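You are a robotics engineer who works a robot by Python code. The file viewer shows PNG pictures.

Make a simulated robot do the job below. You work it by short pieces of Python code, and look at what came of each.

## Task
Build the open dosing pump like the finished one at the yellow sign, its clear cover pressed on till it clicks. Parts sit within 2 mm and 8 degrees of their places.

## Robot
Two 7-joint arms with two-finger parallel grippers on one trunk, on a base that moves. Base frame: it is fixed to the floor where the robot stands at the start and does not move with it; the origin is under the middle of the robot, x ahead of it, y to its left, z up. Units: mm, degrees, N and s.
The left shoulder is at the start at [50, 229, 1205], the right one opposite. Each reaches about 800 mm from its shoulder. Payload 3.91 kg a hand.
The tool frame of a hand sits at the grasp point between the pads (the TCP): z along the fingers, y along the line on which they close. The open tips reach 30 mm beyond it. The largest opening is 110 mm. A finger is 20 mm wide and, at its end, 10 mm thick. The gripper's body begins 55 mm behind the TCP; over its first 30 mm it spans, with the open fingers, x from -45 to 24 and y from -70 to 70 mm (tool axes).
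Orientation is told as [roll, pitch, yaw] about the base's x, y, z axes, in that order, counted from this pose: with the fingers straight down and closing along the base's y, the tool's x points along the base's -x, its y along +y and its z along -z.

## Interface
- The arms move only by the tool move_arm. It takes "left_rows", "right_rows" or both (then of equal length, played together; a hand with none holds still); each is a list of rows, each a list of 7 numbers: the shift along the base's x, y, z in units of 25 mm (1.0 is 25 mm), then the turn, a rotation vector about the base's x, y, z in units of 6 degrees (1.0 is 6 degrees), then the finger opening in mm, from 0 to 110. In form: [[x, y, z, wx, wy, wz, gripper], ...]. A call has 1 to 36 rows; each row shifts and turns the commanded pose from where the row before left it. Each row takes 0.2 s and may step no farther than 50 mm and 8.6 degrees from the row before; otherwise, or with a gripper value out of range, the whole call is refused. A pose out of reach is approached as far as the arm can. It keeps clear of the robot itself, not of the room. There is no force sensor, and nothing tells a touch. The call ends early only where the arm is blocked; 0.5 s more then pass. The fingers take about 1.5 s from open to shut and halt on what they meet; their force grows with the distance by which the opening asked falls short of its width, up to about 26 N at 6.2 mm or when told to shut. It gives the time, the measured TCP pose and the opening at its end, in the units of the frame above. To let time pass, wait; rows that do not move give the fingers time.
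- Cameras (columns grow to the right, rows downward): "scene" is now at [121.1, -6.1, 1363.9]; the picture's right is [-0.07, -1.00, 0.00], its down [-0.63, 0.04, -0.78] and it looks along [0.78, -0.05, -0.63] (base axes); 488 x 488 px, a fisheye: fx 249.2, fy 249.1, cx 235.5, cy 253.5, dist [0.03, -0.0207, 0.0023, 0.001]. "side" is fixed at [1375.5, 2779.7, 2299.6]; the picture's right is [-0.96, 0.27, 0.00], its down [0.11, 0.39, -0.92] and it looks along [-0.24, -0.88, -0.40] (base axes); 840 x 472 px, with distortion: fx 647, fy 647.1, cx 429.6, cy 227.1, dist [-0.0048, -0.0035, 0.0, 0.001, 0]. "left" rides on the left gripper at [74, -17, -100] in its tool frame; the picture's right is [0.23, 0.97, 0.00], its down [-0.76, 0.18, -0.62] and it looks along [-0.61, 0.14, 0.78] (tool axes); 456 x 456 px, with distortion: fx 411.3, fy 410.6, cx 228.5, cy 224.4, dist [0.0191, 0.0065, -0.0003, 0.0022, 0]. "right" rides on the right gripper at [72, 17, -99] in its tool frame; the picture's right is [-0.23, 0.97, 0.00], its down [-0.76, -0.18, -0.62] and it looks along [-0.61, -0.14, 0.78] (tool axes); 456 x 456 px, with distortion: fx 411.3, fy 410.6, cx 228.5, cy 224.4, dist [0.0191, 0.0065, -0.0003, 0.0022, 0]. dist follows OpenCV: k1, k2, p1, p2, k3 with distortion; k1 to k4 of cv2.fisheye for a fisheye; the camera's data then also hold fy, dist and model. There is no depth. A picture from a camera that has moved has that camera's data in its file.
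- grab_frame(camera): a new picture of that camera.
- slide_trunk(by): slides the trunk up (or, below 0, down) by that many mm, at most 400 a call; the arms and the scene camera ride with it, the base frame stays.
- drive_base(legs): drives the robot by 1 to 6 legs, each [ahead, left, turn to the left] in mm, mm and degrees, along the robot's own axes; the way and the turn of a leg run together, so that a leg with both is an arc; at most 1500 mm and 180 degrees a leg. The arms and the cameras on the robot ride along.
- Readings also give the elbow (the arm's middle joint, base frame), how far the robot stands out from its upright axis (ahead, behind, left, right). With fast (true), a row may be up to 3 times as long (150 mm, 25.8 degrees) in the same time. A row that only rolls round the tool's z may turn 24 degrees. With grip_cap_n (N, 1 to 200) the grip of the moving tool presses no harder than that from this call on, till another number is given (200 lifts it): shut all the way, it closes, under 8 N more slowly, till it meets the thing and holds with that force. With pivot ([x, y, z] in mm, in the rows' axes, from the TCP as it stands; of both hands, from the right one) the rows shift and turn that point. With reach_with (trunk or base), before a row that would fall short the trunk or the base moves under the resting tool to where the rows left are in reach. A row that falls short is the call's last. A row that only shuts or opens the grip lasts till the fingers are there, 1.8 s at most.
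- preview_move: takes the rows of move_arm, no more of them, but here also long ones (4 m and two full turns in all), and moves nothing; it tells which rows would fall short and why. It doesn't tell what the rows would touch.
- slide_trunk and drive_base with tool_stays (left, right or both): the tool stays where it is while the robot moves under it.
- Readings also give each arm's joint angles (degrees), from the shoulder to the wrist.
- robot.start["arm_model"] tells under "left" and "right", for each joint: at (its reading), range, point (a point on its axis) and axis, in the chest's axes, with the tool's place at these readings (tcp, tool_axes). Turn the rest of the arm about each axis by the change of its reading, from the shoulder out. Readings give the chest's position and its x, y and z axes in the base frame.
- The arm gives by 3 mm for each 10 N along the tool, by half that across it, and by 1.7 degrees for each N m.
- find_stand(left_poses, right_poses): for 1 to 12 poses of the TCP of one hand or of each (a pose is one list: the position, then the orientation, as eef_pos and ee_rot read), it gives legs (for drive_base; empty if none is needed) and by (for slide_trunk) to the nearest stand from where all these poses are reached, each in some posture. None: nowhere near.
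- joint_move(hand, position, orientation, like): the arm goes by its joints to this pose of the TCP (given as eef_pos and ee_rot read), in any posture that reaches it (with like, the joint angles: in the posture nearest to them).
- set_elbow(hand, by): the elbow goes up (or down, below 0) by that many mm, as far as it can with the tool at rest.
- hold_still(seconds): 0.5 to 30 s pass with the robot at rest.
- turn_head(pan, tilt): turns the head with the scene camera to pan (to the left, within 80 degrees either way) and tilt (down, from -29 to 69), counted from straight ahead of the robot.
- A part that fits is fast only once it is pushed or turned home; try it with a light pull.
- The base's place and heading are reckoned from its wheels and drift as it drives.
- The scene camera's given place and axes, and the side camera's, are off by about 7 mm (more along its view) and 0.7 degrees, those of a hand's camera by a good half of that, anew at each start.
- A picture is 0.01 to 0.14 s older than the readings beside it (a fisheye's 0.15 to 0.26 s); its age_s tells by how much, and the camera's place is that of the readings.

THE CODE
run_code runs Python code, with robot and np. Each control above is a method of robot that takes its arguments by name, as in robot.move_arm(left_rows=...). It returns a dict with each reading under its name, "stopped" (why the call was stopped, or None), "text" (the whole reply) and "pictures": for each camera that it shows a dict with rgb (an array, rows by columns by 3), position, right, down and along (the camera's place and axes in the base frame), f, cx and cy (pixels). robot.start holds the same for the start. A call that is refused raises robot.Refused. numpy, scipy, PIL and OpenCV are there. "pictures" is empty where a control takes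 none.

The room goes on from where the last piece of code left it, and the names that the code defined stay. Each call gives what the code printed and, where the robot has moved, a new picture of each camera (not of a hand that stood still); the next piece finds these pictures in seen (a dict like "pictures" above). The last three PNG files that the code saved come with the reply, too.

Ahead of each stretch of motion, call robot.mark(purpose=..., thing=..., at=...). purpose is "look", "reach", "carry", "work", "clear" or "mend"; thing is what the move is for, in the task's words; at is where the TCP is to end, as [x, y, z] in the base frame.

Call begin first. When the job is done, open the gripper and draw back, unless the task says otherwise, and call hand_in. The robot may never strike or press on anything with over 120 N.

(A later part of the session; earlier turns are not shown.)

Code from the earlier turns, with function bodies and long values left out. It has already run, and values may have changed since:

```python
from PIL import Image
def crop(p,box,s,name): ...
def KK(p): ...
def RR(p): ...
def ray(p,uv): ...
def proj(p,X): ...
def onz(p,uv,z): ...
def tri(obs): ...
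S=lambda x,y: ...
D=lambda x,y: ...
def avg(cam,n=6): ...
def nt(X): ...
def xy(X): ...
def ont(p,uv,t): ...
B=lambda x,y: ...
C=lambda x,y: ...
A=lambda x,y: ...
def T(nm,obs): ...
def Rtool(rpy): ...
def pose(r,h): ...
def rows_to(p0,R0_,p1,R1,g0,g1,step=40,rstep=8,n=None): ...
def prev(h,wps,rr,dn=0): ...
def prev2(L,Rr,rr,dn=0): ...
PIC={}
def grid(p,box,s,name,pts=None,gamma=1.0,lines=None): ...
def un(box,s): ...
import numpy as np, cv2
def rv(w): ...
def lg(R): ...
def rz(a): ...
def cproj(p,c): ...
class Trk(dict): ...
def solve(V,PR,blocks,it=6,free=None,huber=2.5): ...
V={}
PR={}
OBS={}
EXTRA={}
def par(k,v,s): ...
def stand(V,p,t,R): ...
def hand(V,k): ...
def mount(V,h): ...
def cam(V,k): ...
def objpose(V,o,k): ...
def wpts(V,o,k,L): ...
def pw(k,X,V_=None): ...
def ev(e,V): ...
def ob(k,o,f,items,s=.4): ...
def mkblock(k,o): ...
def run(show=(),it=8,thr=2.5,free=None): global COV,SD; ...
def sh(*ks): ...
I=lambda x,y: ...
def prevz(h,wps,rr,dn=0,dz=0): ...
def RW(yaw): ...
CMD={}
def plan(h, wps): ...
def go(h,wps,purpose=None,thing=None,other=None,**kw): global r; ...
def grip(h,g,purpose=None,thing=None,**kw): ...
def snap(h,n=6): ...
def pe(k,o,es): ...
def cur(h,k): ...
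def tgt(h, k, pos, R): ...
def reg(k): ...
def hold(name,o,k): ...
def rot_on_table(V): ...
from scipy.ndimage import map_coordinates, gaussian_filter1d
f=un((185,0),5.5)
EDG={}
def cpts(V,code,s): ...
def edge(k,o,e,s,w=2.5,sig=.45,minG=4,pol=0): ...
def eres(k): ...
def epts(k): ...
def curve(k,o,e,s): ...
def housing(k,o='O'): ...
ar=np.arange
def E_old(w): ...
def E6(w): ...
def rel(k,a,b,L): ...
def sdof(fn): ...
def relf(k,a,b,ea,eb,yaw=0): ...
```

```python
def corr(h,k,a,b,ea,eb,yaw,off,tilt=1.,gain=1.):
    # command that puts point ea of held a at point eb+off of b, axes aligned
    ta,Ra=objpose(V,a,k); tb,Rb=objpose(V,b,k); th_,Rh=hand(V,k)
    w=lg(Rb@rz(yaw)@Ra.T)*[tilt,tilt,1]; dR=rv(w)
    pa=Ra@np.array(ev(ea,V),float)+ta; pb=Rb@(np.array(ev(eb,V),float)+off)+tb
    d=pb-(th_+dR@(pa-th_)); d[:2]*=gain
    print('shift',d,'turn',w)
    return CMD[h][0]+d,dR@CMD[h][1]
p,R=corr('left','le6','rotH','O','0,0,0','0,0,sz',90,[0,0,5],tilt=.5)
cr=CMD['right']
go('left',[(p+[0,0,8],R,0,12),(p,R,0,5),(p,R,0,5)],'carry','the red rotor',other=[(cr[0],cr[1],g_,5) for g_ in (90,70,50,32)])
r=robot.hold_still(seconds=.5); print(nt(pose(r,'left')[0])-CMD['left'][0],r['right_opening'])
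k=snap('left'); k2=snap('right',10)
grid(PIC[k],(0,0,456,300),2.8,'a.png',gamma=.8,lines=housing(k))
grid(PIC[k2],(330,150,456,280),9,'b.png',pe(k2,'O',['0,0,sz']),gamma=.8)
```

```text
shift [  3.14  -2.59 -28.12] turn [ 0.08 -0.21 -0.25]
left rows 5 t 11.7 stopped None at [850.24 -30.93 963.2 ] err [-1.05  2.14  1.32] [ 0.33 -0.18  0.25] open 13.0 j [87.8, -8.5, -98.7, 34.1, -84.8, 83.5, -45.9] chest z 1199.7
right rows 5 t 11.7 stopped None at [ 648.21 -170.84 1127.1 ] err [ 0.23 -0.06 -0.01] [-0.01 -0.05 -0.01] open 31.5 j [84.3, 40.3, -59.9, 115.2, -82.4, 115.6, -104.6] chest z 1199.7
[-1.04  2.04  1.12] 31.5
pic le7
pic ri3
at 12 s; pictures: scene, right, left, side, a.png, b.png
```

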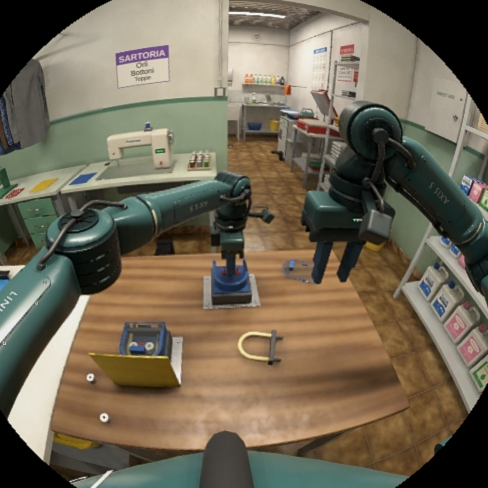

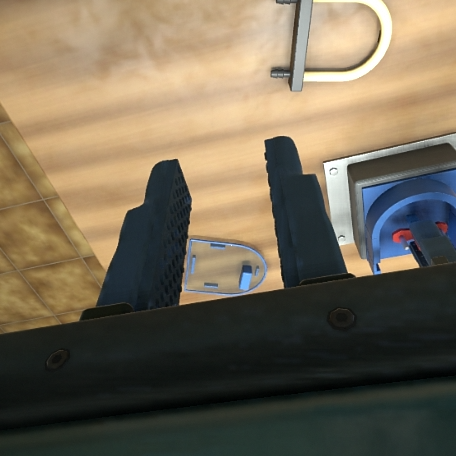

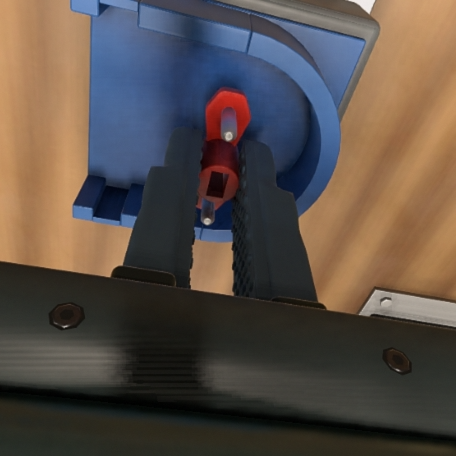

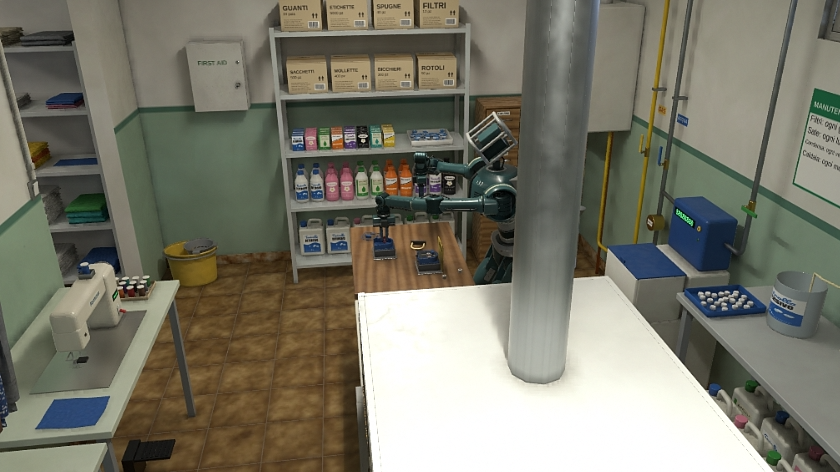

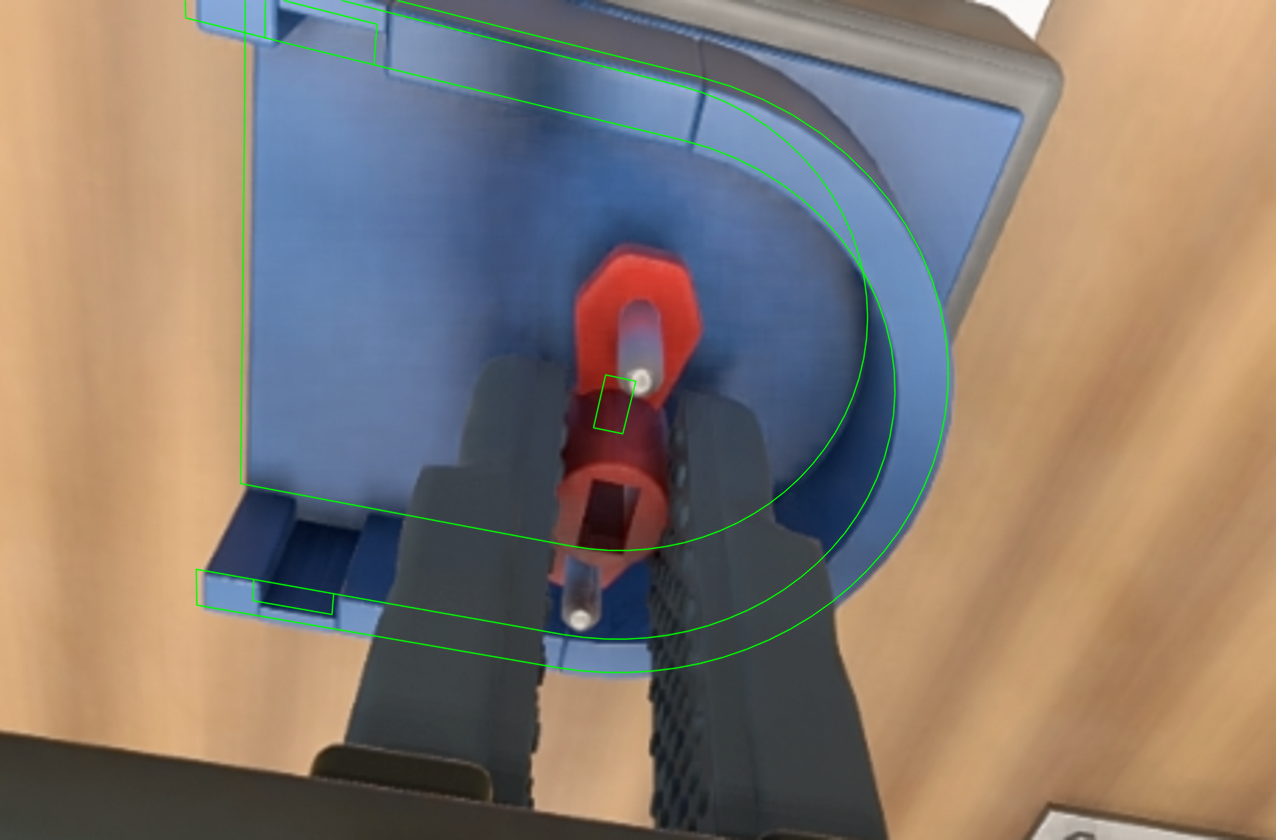

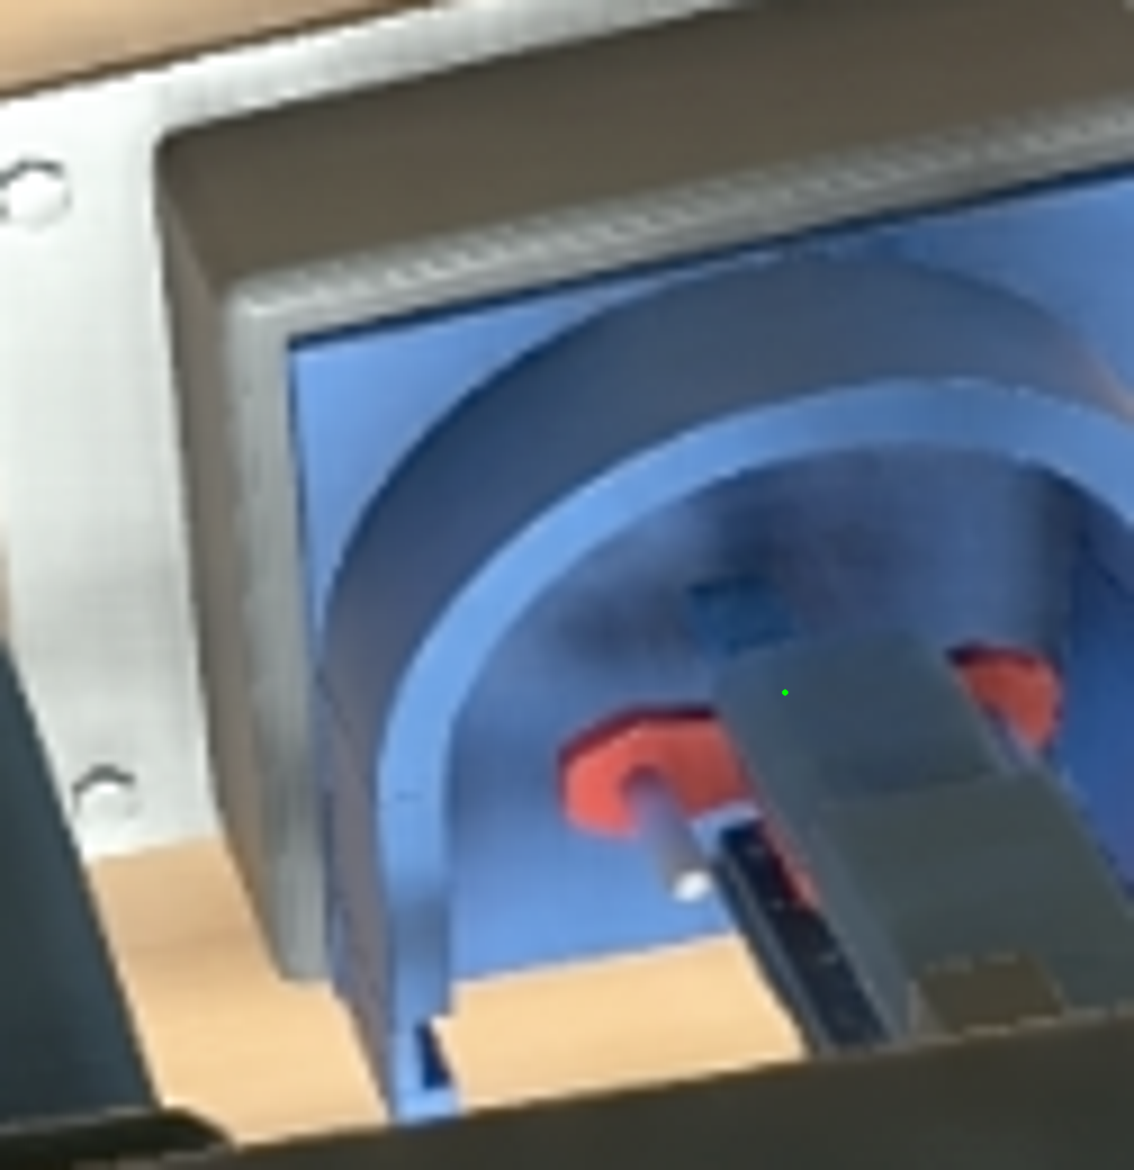

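```python
_objpose=objpose
def objpose(V,o,k):
    if '@' in o: o,k=o.split('@')
    return _objpose(V,o,k)
f=un((0,0),2.8)
ob('le7','O',f,[('ue,Ri,wz',(205,572)),('ue,Ro,wz',(203,610)),('ue,Ri,fz',(249,487)),('fu,-fv,fz',(1022,113)),('0,-Ri,wz',(693,150)),('0,-Ro,wz',(706,80)),('0,Ro,wz',(560,670)),('su0,-Ri,wz',(388,73)),('su1,-Ri,wz',(275,45)),('ue,-Ri,wz',(198,27))],.7)
ob('le7','M',f,[('pu1,-pv,pz',(1049,808))],.7)
f=un((330,150),9)
ob('ri3','O',f,[('bu0,-bv,bz',(33,200)),('bu1,-bv,bz',(105,800)),('fu,-fv,fz',(292,350)),('-hb,-ha,fz',(690,590)),('-hb,ha,fz',(762,577))],.4)
ob('ri3','rotH@le7',f,[('-rp,0,pinz',(690,886))],.2)
run()
def E7(k,w):
    edge(k,'O','Ro*C,Ro*S,wz',ar(136,268,6),w); edge(k,'O','Ri*C,Ri*S,wz',ar(140,268,6),w); edge(k,'O','Ri*C,Ri*S,fz',ar(146,190,6),w)
    edge(k,'O','s,-Ri,wz',ar(3,33,5),w); edge(k,'O','ue,s,fz',ar(-26,33,6),w); edge(k,'O','s,Ro,wz',ar(32,53,4),w); edge(k,'O','Ro*C,Ro*S,wz',ar(84,97,3),w)
def Eri(k,w):
    edge(k,'O','Ro*C,Ro*S,wz',ar(150,270,8),w); edge(k,'O','Ri*C,Ri*S,wz',ar(146,270,8),w); edge(k,'O','s,-Ro,wz',ar(5,45,8),w); edge(k,'O','ue,s,fz',ar(-25,2,8),w); edge(k,'O','Ro*C,Ro*S,fz',ar(205,245,8),w)
E7('le7',2); Eri('ri3',1.5); run()
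eres('le7'); eres('ri3')
print(sdof(relf('le7','rotH','O','0,0,0','0,0,sz',90)))
grid(PIC['le7'],(60,0,390,250),4,'a.png',np.vstack([epts('le7'),pe('le7','rotH',['-rp,0,pinz','rp,0,pinz','-sa,-sb,hubz','sa,sb,hubz'])]),lines=housing('le7'),gamma=.7)
grid(PIC['ri3'],(350,165,456,280),10,'b.png',np.vstack([epts('ri3'),pe('ri3','rotH@le7',['-rp,0,pinz','-rp,0,armz','rp,0,armz'])]),lines=housing('ri3'),gamma=.8)
```

```text
cost 312 n 643
 res ('le1', 'O') fu,fv,fz [-0.31  1.26]
 res ('le6', 'O') 0,-Ri,wz [-1.1   0.31]
 res ('le7', 'O') 0,-Ro,wz [-0.03  1.88]
cost 404 n 756
 res ('le1', 'O') fu,fv,fz [-0.15  1.32]
 res ('le6', 'O') 0,-Ri,wz [-1.15  0.24]
 res ('le7', 'O') 0,-Ro,wz [-0.61  2.37]
   e_le7_O_Ro*C,Ro*S,wz_136 19 mean -0.00 sd 0.45
   e_le7_O_Ri*C,Ri*S,wz_140 19 mean 0.12 sd 0.20
   e_le7_O_Ri*C,Ri*S,fz_146 6 mean 0.29 sd 0.21
   e_le7_O_s,-Ri,wz_3 5 mean -0.83 sd 0.13
   e_le7_O_ue,s,fz_-26 10 mean -0.10 sd 0.18
   e_le7_O_s,Ro,wz_32 6 mean 0.14 sd 0.26
   e_le7_O_Ro*C,Ro*S,wz_84 4 mean 0.10 sd 0.25
   e_ri3_O_Ro*C,Ro*S,wz_150 15 mean -0.25 sd 0.24
   e_ri3_O_Ri*C,Ri*S,wz_146 16 mean 0.28 sd 0.11
   e_ri3_O_s,-Ro,wz_5 4 mean 0.31 sd 0.28
   e_ri3_O_ue,s,fz_-25 4 mean 0.31 sd 0.11
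   e_ri3_O_Ro*C,Ro*S,fz_205 5 mean 0.04 sd 0.02
(array([ 0.82, -0.14,  4.91,  0.44, -0.07,  0.38]), array([0.13, 0.18, 0.92, 0.33, 0.34, 0.17]))
at 12 s; pictures: a.png, b.png
```

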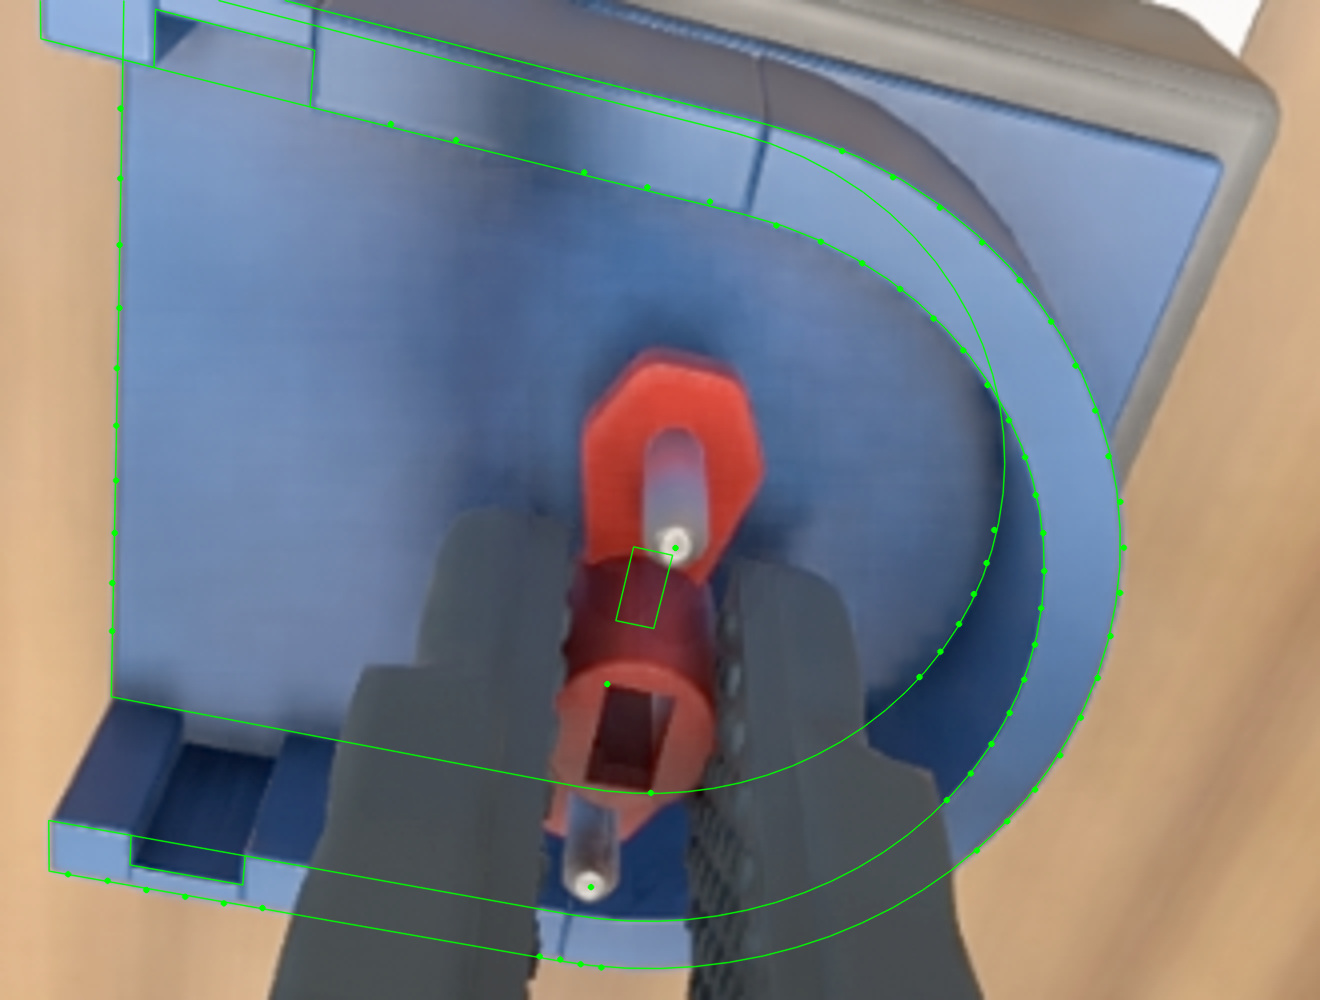

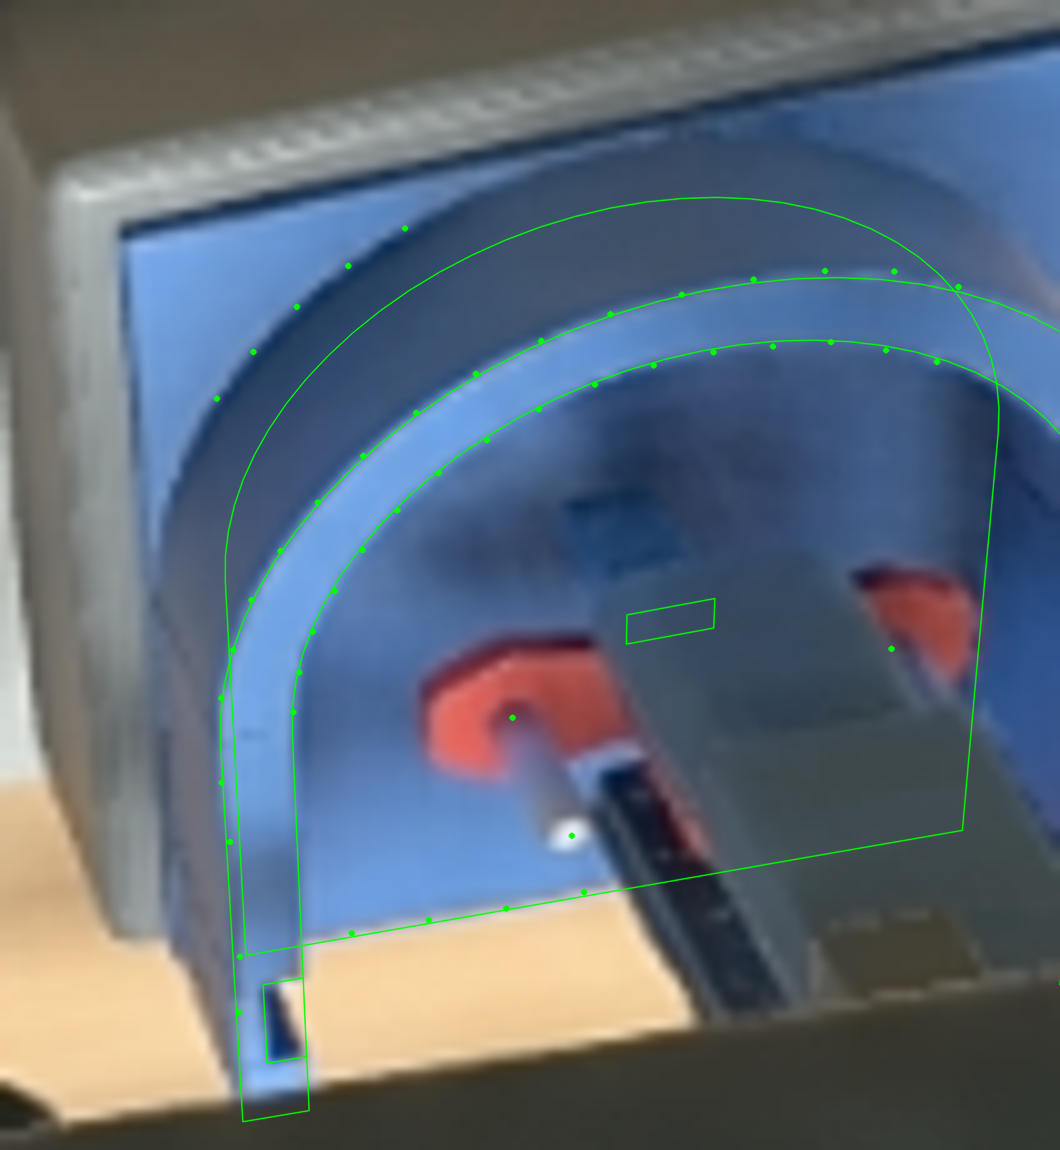

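```python
for k_ in ('le6','le7'):
    for e in ('0,-Ri,wz','0,-Ro,wz'): OBS[(k_,'O')].pop(e,None)
p,R=corr('left','le7','rotH','O','0,0,0','0,0,sz',90,[0,0,1.5],tilt=.5)
go('left',[(p,R,0,5),(p,R,0,5),(p,R,0,5)],'carry','the red rotor')
k=snap('left'); k2=snap('right',10)
def fitpic(k,fn,ws=(4,2.5,1.5)):
    for w in ws:
        fn(k,w); solve(V,PR,[b for n_,b in EXTRA.items() if n_.startswith('e_'+k+'_') or n_=='cam_'+k]+[mkblock(*ko) for ko in OBS if ko[0]==k and OBS[ko]],free=['h_'+k])
fitpic(k,E7); V['h_'+k2]=V['h_ri3'].copy(); fitpic(k2,Eri,(2,1.5))
def blob(k,q,rad=3,pol=1):
    im=PIC[k]['rgb'].astype(float).mean(2)*pol; q=np.array(q,float)
    yy,xx=np.mgrid[:im.shape[0],:im.shape[1]]
    for _ in range(5):
        m=(xx-q[0])**2+(yy-q[1])**2<=rad**2; v=im[m]; w=np.clip(v-(v.max()*.5+np.percentile(v,25)*.5),0,None); q=np.array([(w*xx[m]).sum(),(w*yy[m]).sum()])/w.sum()
    return q
for kr,kl in (('ri3','le7'),(k2,k)):
    q0=pe(kr,'rotH@'+kl,['-rp,0,pinz'])[0]; q=blob(kr,q0); print(q0,q); ob(kr,'rotH@'+kl,I,[('-rp,0,pinz',q)],.2)
run(); eres(k)
print(sdof(relf(k,'rotH','O','0,0,0','0,0,sz',90)))
grid(PIC[k],(60,0,390,250),4,'a.png',np.vstack([epts(k),pe(k,'rotH',['-rp,0,pinz','rp,0,pinz','-sa,-sb,hubz','sa,sb,hubz'])]),lines=housing(k),gamma=.7)
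```

```text
shift [-0.8   0.25 -3.41] turn [-0.22  0.03 -0.38]
left rows 3 t 12.9 stopped None at [849.89 -31.28 960.3 ] err [-0.6   1.53  1.83] [-0.05 -0.12  0.23] open 13.0 j [87.5, -7.8, -98.6, 35.2, -84.8, 82.9, -46.0] chest z 1199.7
pic le8
pic ri4
[406.69 248.08] [406.44 248.07]
[406.12 245.01] [405.66 244.1 ]
cost 459 n 879
 res ('le1', 'O') fu,fv,fz [-0.23  1.28]
   e_le8_O_Ro*C,Ro*S,wz_136 19 mean -0.02 sd 0.31
   e_le8_O_Ri*C,Ri*S,wz_140 19 mean 0.06 sd 0.19
   e_le8_O_Ri*C,Ri*S,fz_146 6 mean 0.19 sd 0.63
   e_le8_O_s,-Ri,wz_3 6 mean -0.38 sd 0.70
   e_le8_O_ue,s,fz_-26 10 mean 0.14 sd 0.16
   e_le8_O_s,Ro,wz_32 6 mean -0.01 sd 0.24
   e_le8_O_Ro*C,Ro*S,wz_84 4 mean 0.20 sd 0.35
(array([-0.22, -0.01,  1.65, -0.04, -0.17, -0.09]), array([0.13, 0.15, 0.91, 0.33, 0.34, 0.18]))
at 13 s; pictures: scene, left, side, a.png
```

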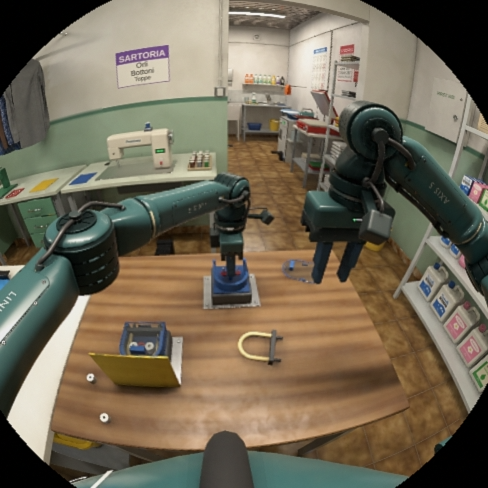

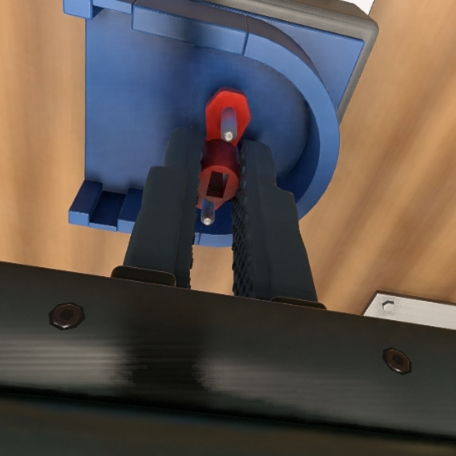

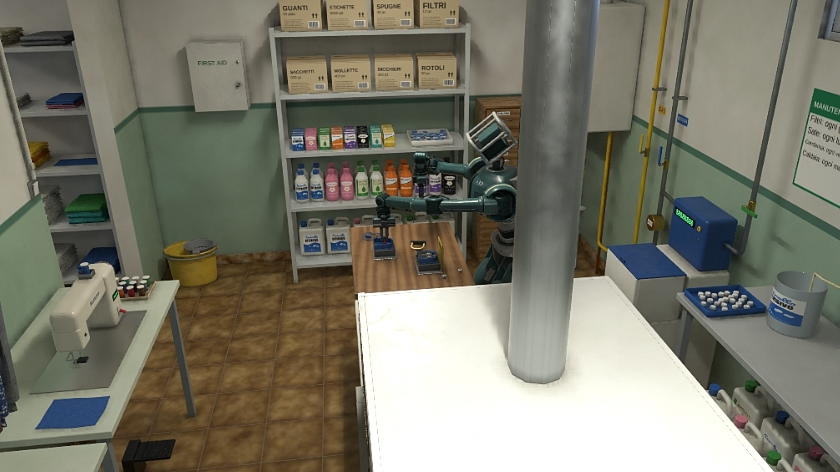

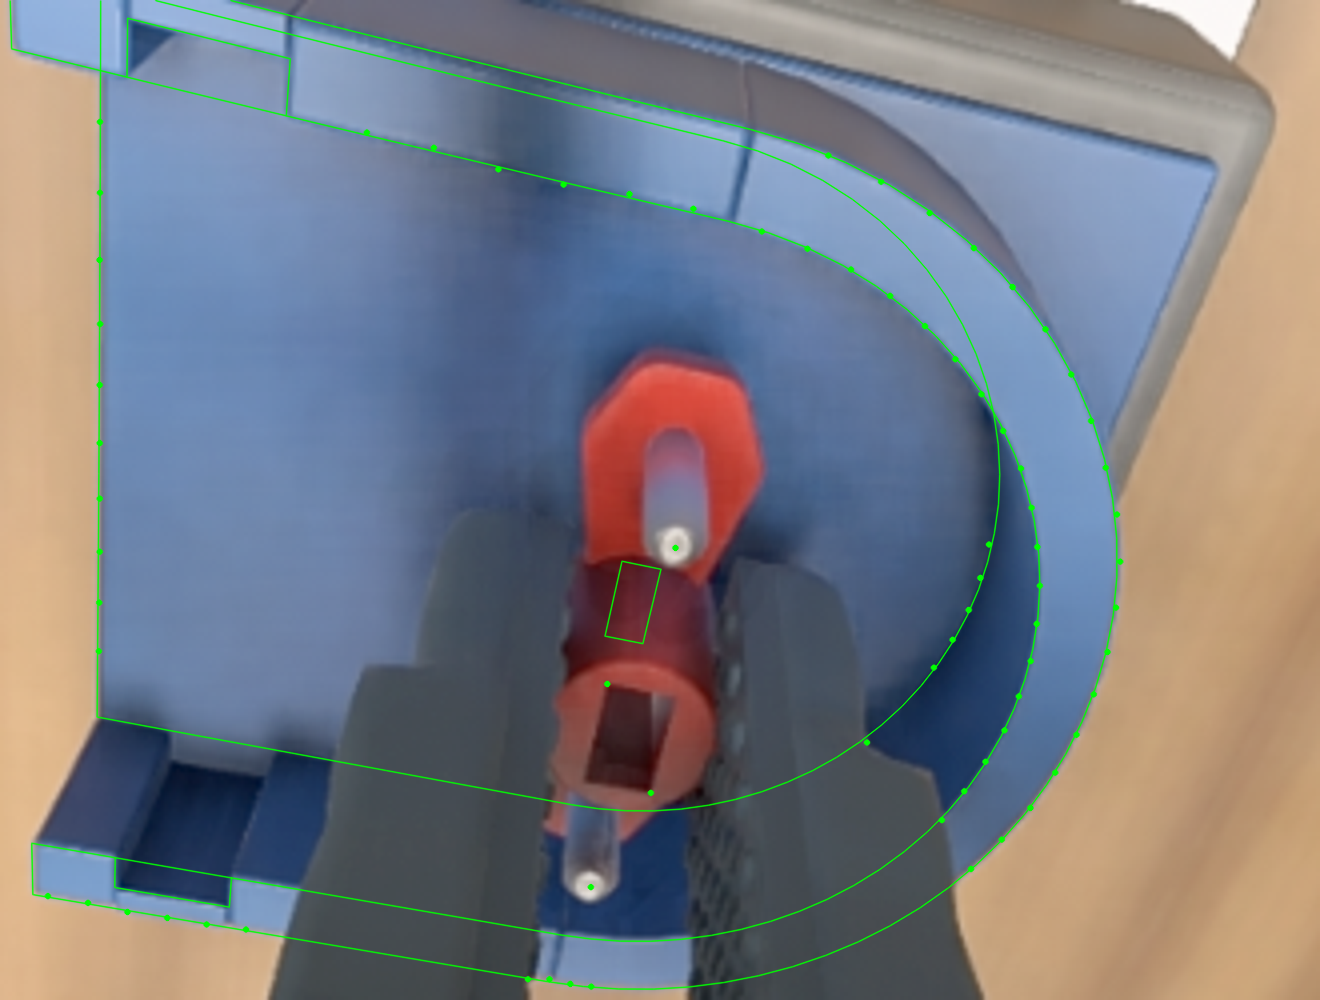

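```python
p,R=CMD['left'][0]+[.15,0,-8],CMD['left'][1]
go('left',[(p,R,0,2.7),(p,R,0,5)],'carry','the red rotor')
k=snap('left'); fitpic(k,E7); eres(k)
print(relf(k,'rotH','O','0,0,0','0,0,fz',90)(V))
grid(PIC[k],(60,0,390,270),4,'a.png',np.vstack([epts(k),pe(k,'rotH',['-rp,0,pinz','rp,0,pinz','-sa,-sb,hubz','sa,sb,hubz'])]),lines=housing(k),gamma=.7)
```

```text
left rows 4 t 13.9 stopped None at [850.31 -30.71 949.7 ] err [-0.33  2.1  -0.77] [ 0.05 -0.12  0.23] open 13.0 j [86.6, -8.0, -98.9, 34.6, -85.1, 82.1, -46.3] chest z 1199.7
pic le9
   e_le9_O_Ro*C,Ro*S,wz_136 19 mean -0.08 sd 0.42
   e_le9_O_Ri*C,Ri*S,wz_140 19 mean 0.07 sd 0.22
   e_le9_O_Ri*C,Ri*S,fz_146 7 mean 0.39 sd 0.24
   e_le9_O_s,-Ri,wz_3 6 mean -0.55 sd 0.57
   e_le9_O_ue,s,fz_-26 10 mean 0.04 sd 0.12
   e_le9_O_s,Ro,wz_32 6 mean 0.17 sd 0.26
   e_le9_O_Ro*C,Ro*S,wz_84 4 mean 0.31 sd 0.27
[-0.23  0.4  10.59 -0.04 -0.08 -0.07]
at 14 s; pictures: scene, left, side, a.png
```

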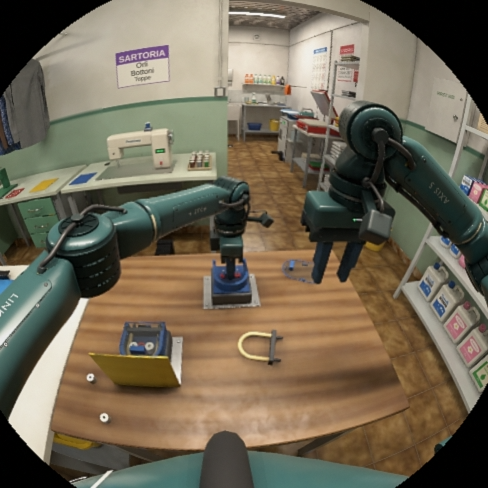

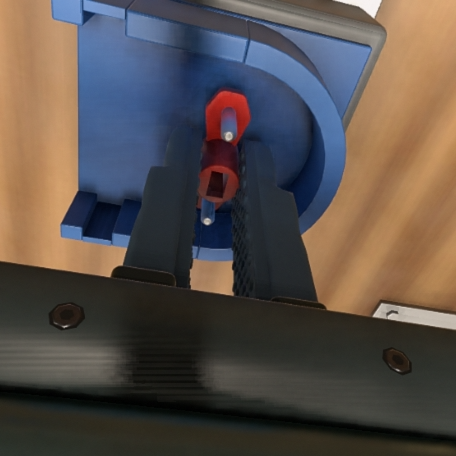

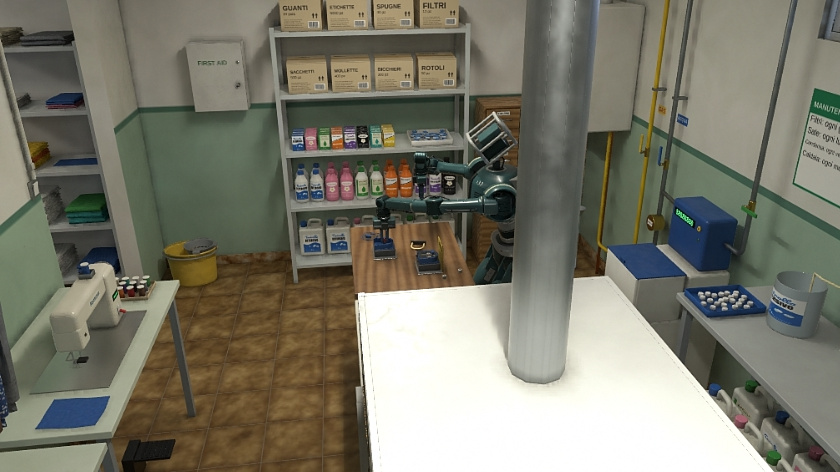

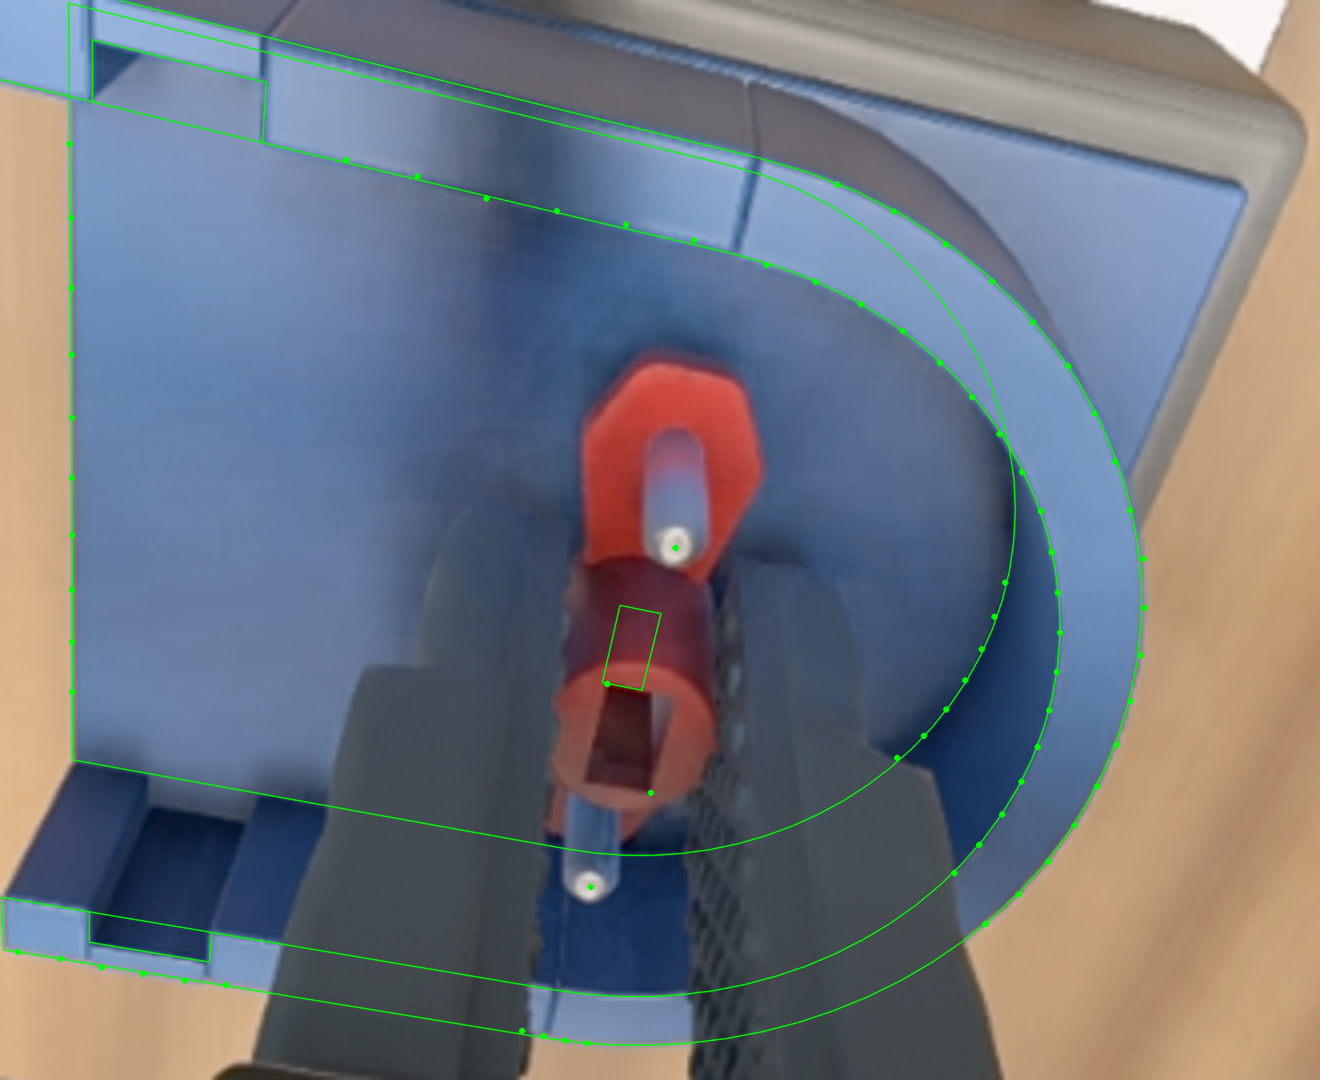

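```python
p,R=CMD['left'][0]+[.1,-.3,-13.5],CMD['left'][1]
go('left',[(p,R,0,3.5),(p,R,0,5),(p,R,0,5)],'work','the red rotor')
k=snap('left'); fitpic(k,E7,(6,4,2.5,1.5)); eres(k)
print(relf(k,'rotH','O','0,0,0','0,0,fz',90)(V), V['h_'+k])
grid(PIC[k],(60,0,390,290),4,'a.png',np.vstack([epts(k),pe(k,'rotH',['-rp,0,pinz','rp,0,pinz','-sa,-sb,hubz','sa,sb,hubz'])]),lines=housing(k),gamma=.7)
```

```text
left rows 6 t 15.1 stopped None at [849.8 -31.4 940. ] err [-0.93  1.72  3.03] [ 0.05 -0.22  0.13] open 13.0 j [85.4, -8.5, -99.3, 33.6, -85.5, 81.2, -46.7] chest z 1199.8
pic le10
   e_le10_O_Ro*C,Ro*S,wz_136 19 mean -0.06 sd 0.27
   e_le10_O_Ri*C,Ri*S,wz_140 19 mean 0.08 sd 0.20
   e_le10_O_Ri*C,Ri*S,fz_146 3 mean 0.10 sd 0.59
   e_le10_O_s,-Ri,wz_3 6 mean -0.19 sd 0.76
   e_le10_O_ue,s,fz_-26 10 mean -0.02 sd 0.19
   e_le10_O_s,Ro,wz_32 6 mean 0.06 sd 0.27
   e_le10_O_Ro*C,Ro*S,wz_84 4 mean 0.19 sd 0.54
[-0.41  0.11  0.33 -0.01 -0.19 -0.11] [ 0.17 -0.05  0.45  0.05 -0.05  0.18]
at 15 s; pictures: scene, left, side, a.png
```

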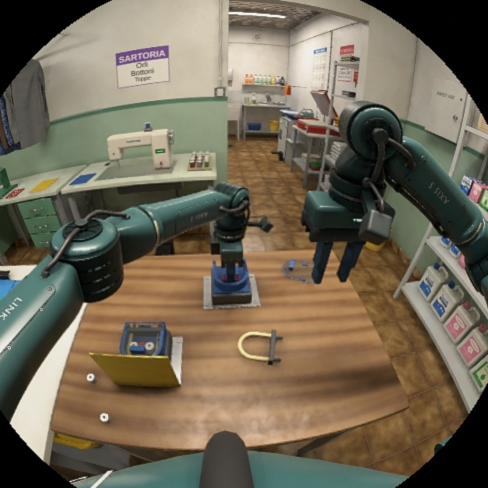

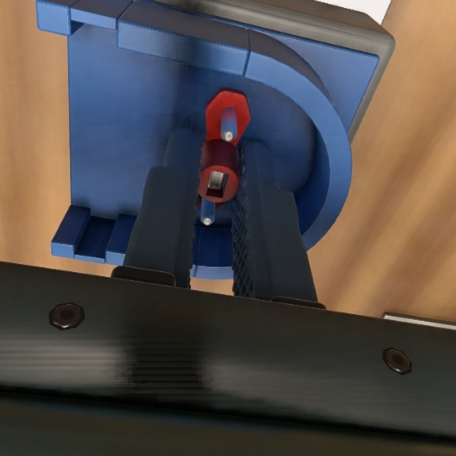

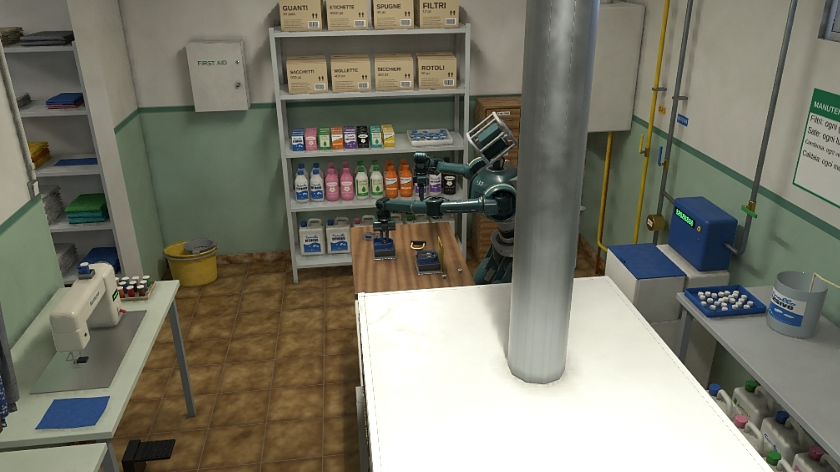

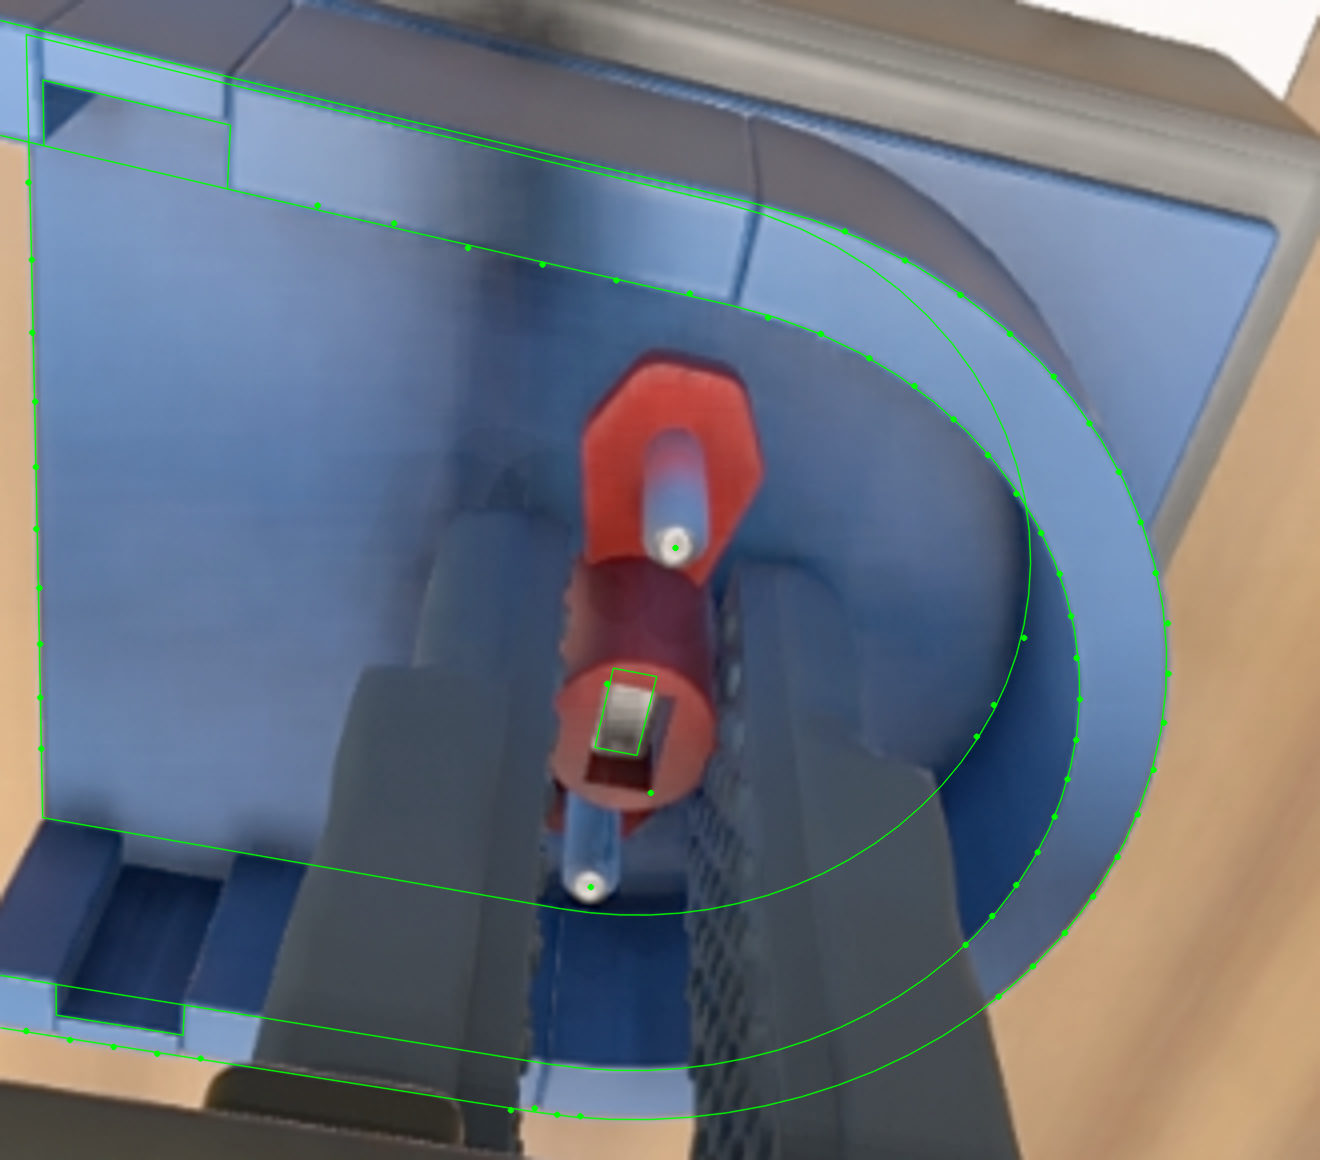

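```python
c,R=CMD['left'][0],CMD['left'][1]
go('left',[(c+[0,0,2.5],R,22,5),(c+[0,0,3],R,24,5),(c+[0,0,4],R,24,5),(c+[0,0,22],R,26,20),(c+[0,0,45],R,34,25),(c+[0,0,45],R,34,25)],'clear','the red rotor')
k=snap('left'); k2=snap('right',10); ks=snap('scene')
grid(PIC[k],(60,0,390,250),4,'a.png',lines=housing(k),gamma=.7)
def box(t,R,x,y,z):
    c=np.array([[a,b,d] for a in x for b in y for d in z],float)@R.T+t
    return [c[[i,j]] for i in range(8) for j in range(i) if bin(i^j).count('1')==1]
t,R=hand(V,k2)
L=[pw(ks,np.linspace(e[0],e[1],6)) for e in box(t,R,(-45,24),(-70,70),(-55,-85))]
grid(PIC[ks],(280,90,420,300),5.5,'b.png',[pw(ks,cam(V,k2)[0])],lines=L,gamma=.6)
t,R=hand(V,k)
L=[pw(ks,np.linspace(e[0],e[1],6)) for e in box(t,R,(-45,24),(-70,70),(-55,-85))]
grid(PIC[ks],(190,150,300,300),7,'c.png',[pw(ks,cam(V,k)[0])],lines=L,gamma=.6)
```

```text
left rows 6 t 16.8 stopped None at [850.   -32.07 982.9 ] err [-0.73  1.04  0.93] [ 0.15 -0.22  0.13] open 34.1 j [89.6, -7.5, -97.7, 35.9, -84.2, 84.9, -45.6] chest z 1199.7
pic le11
pic ri5
pic sc3
at 17 s; pictures: scene, left, side, a.png, b.png, c.png
```

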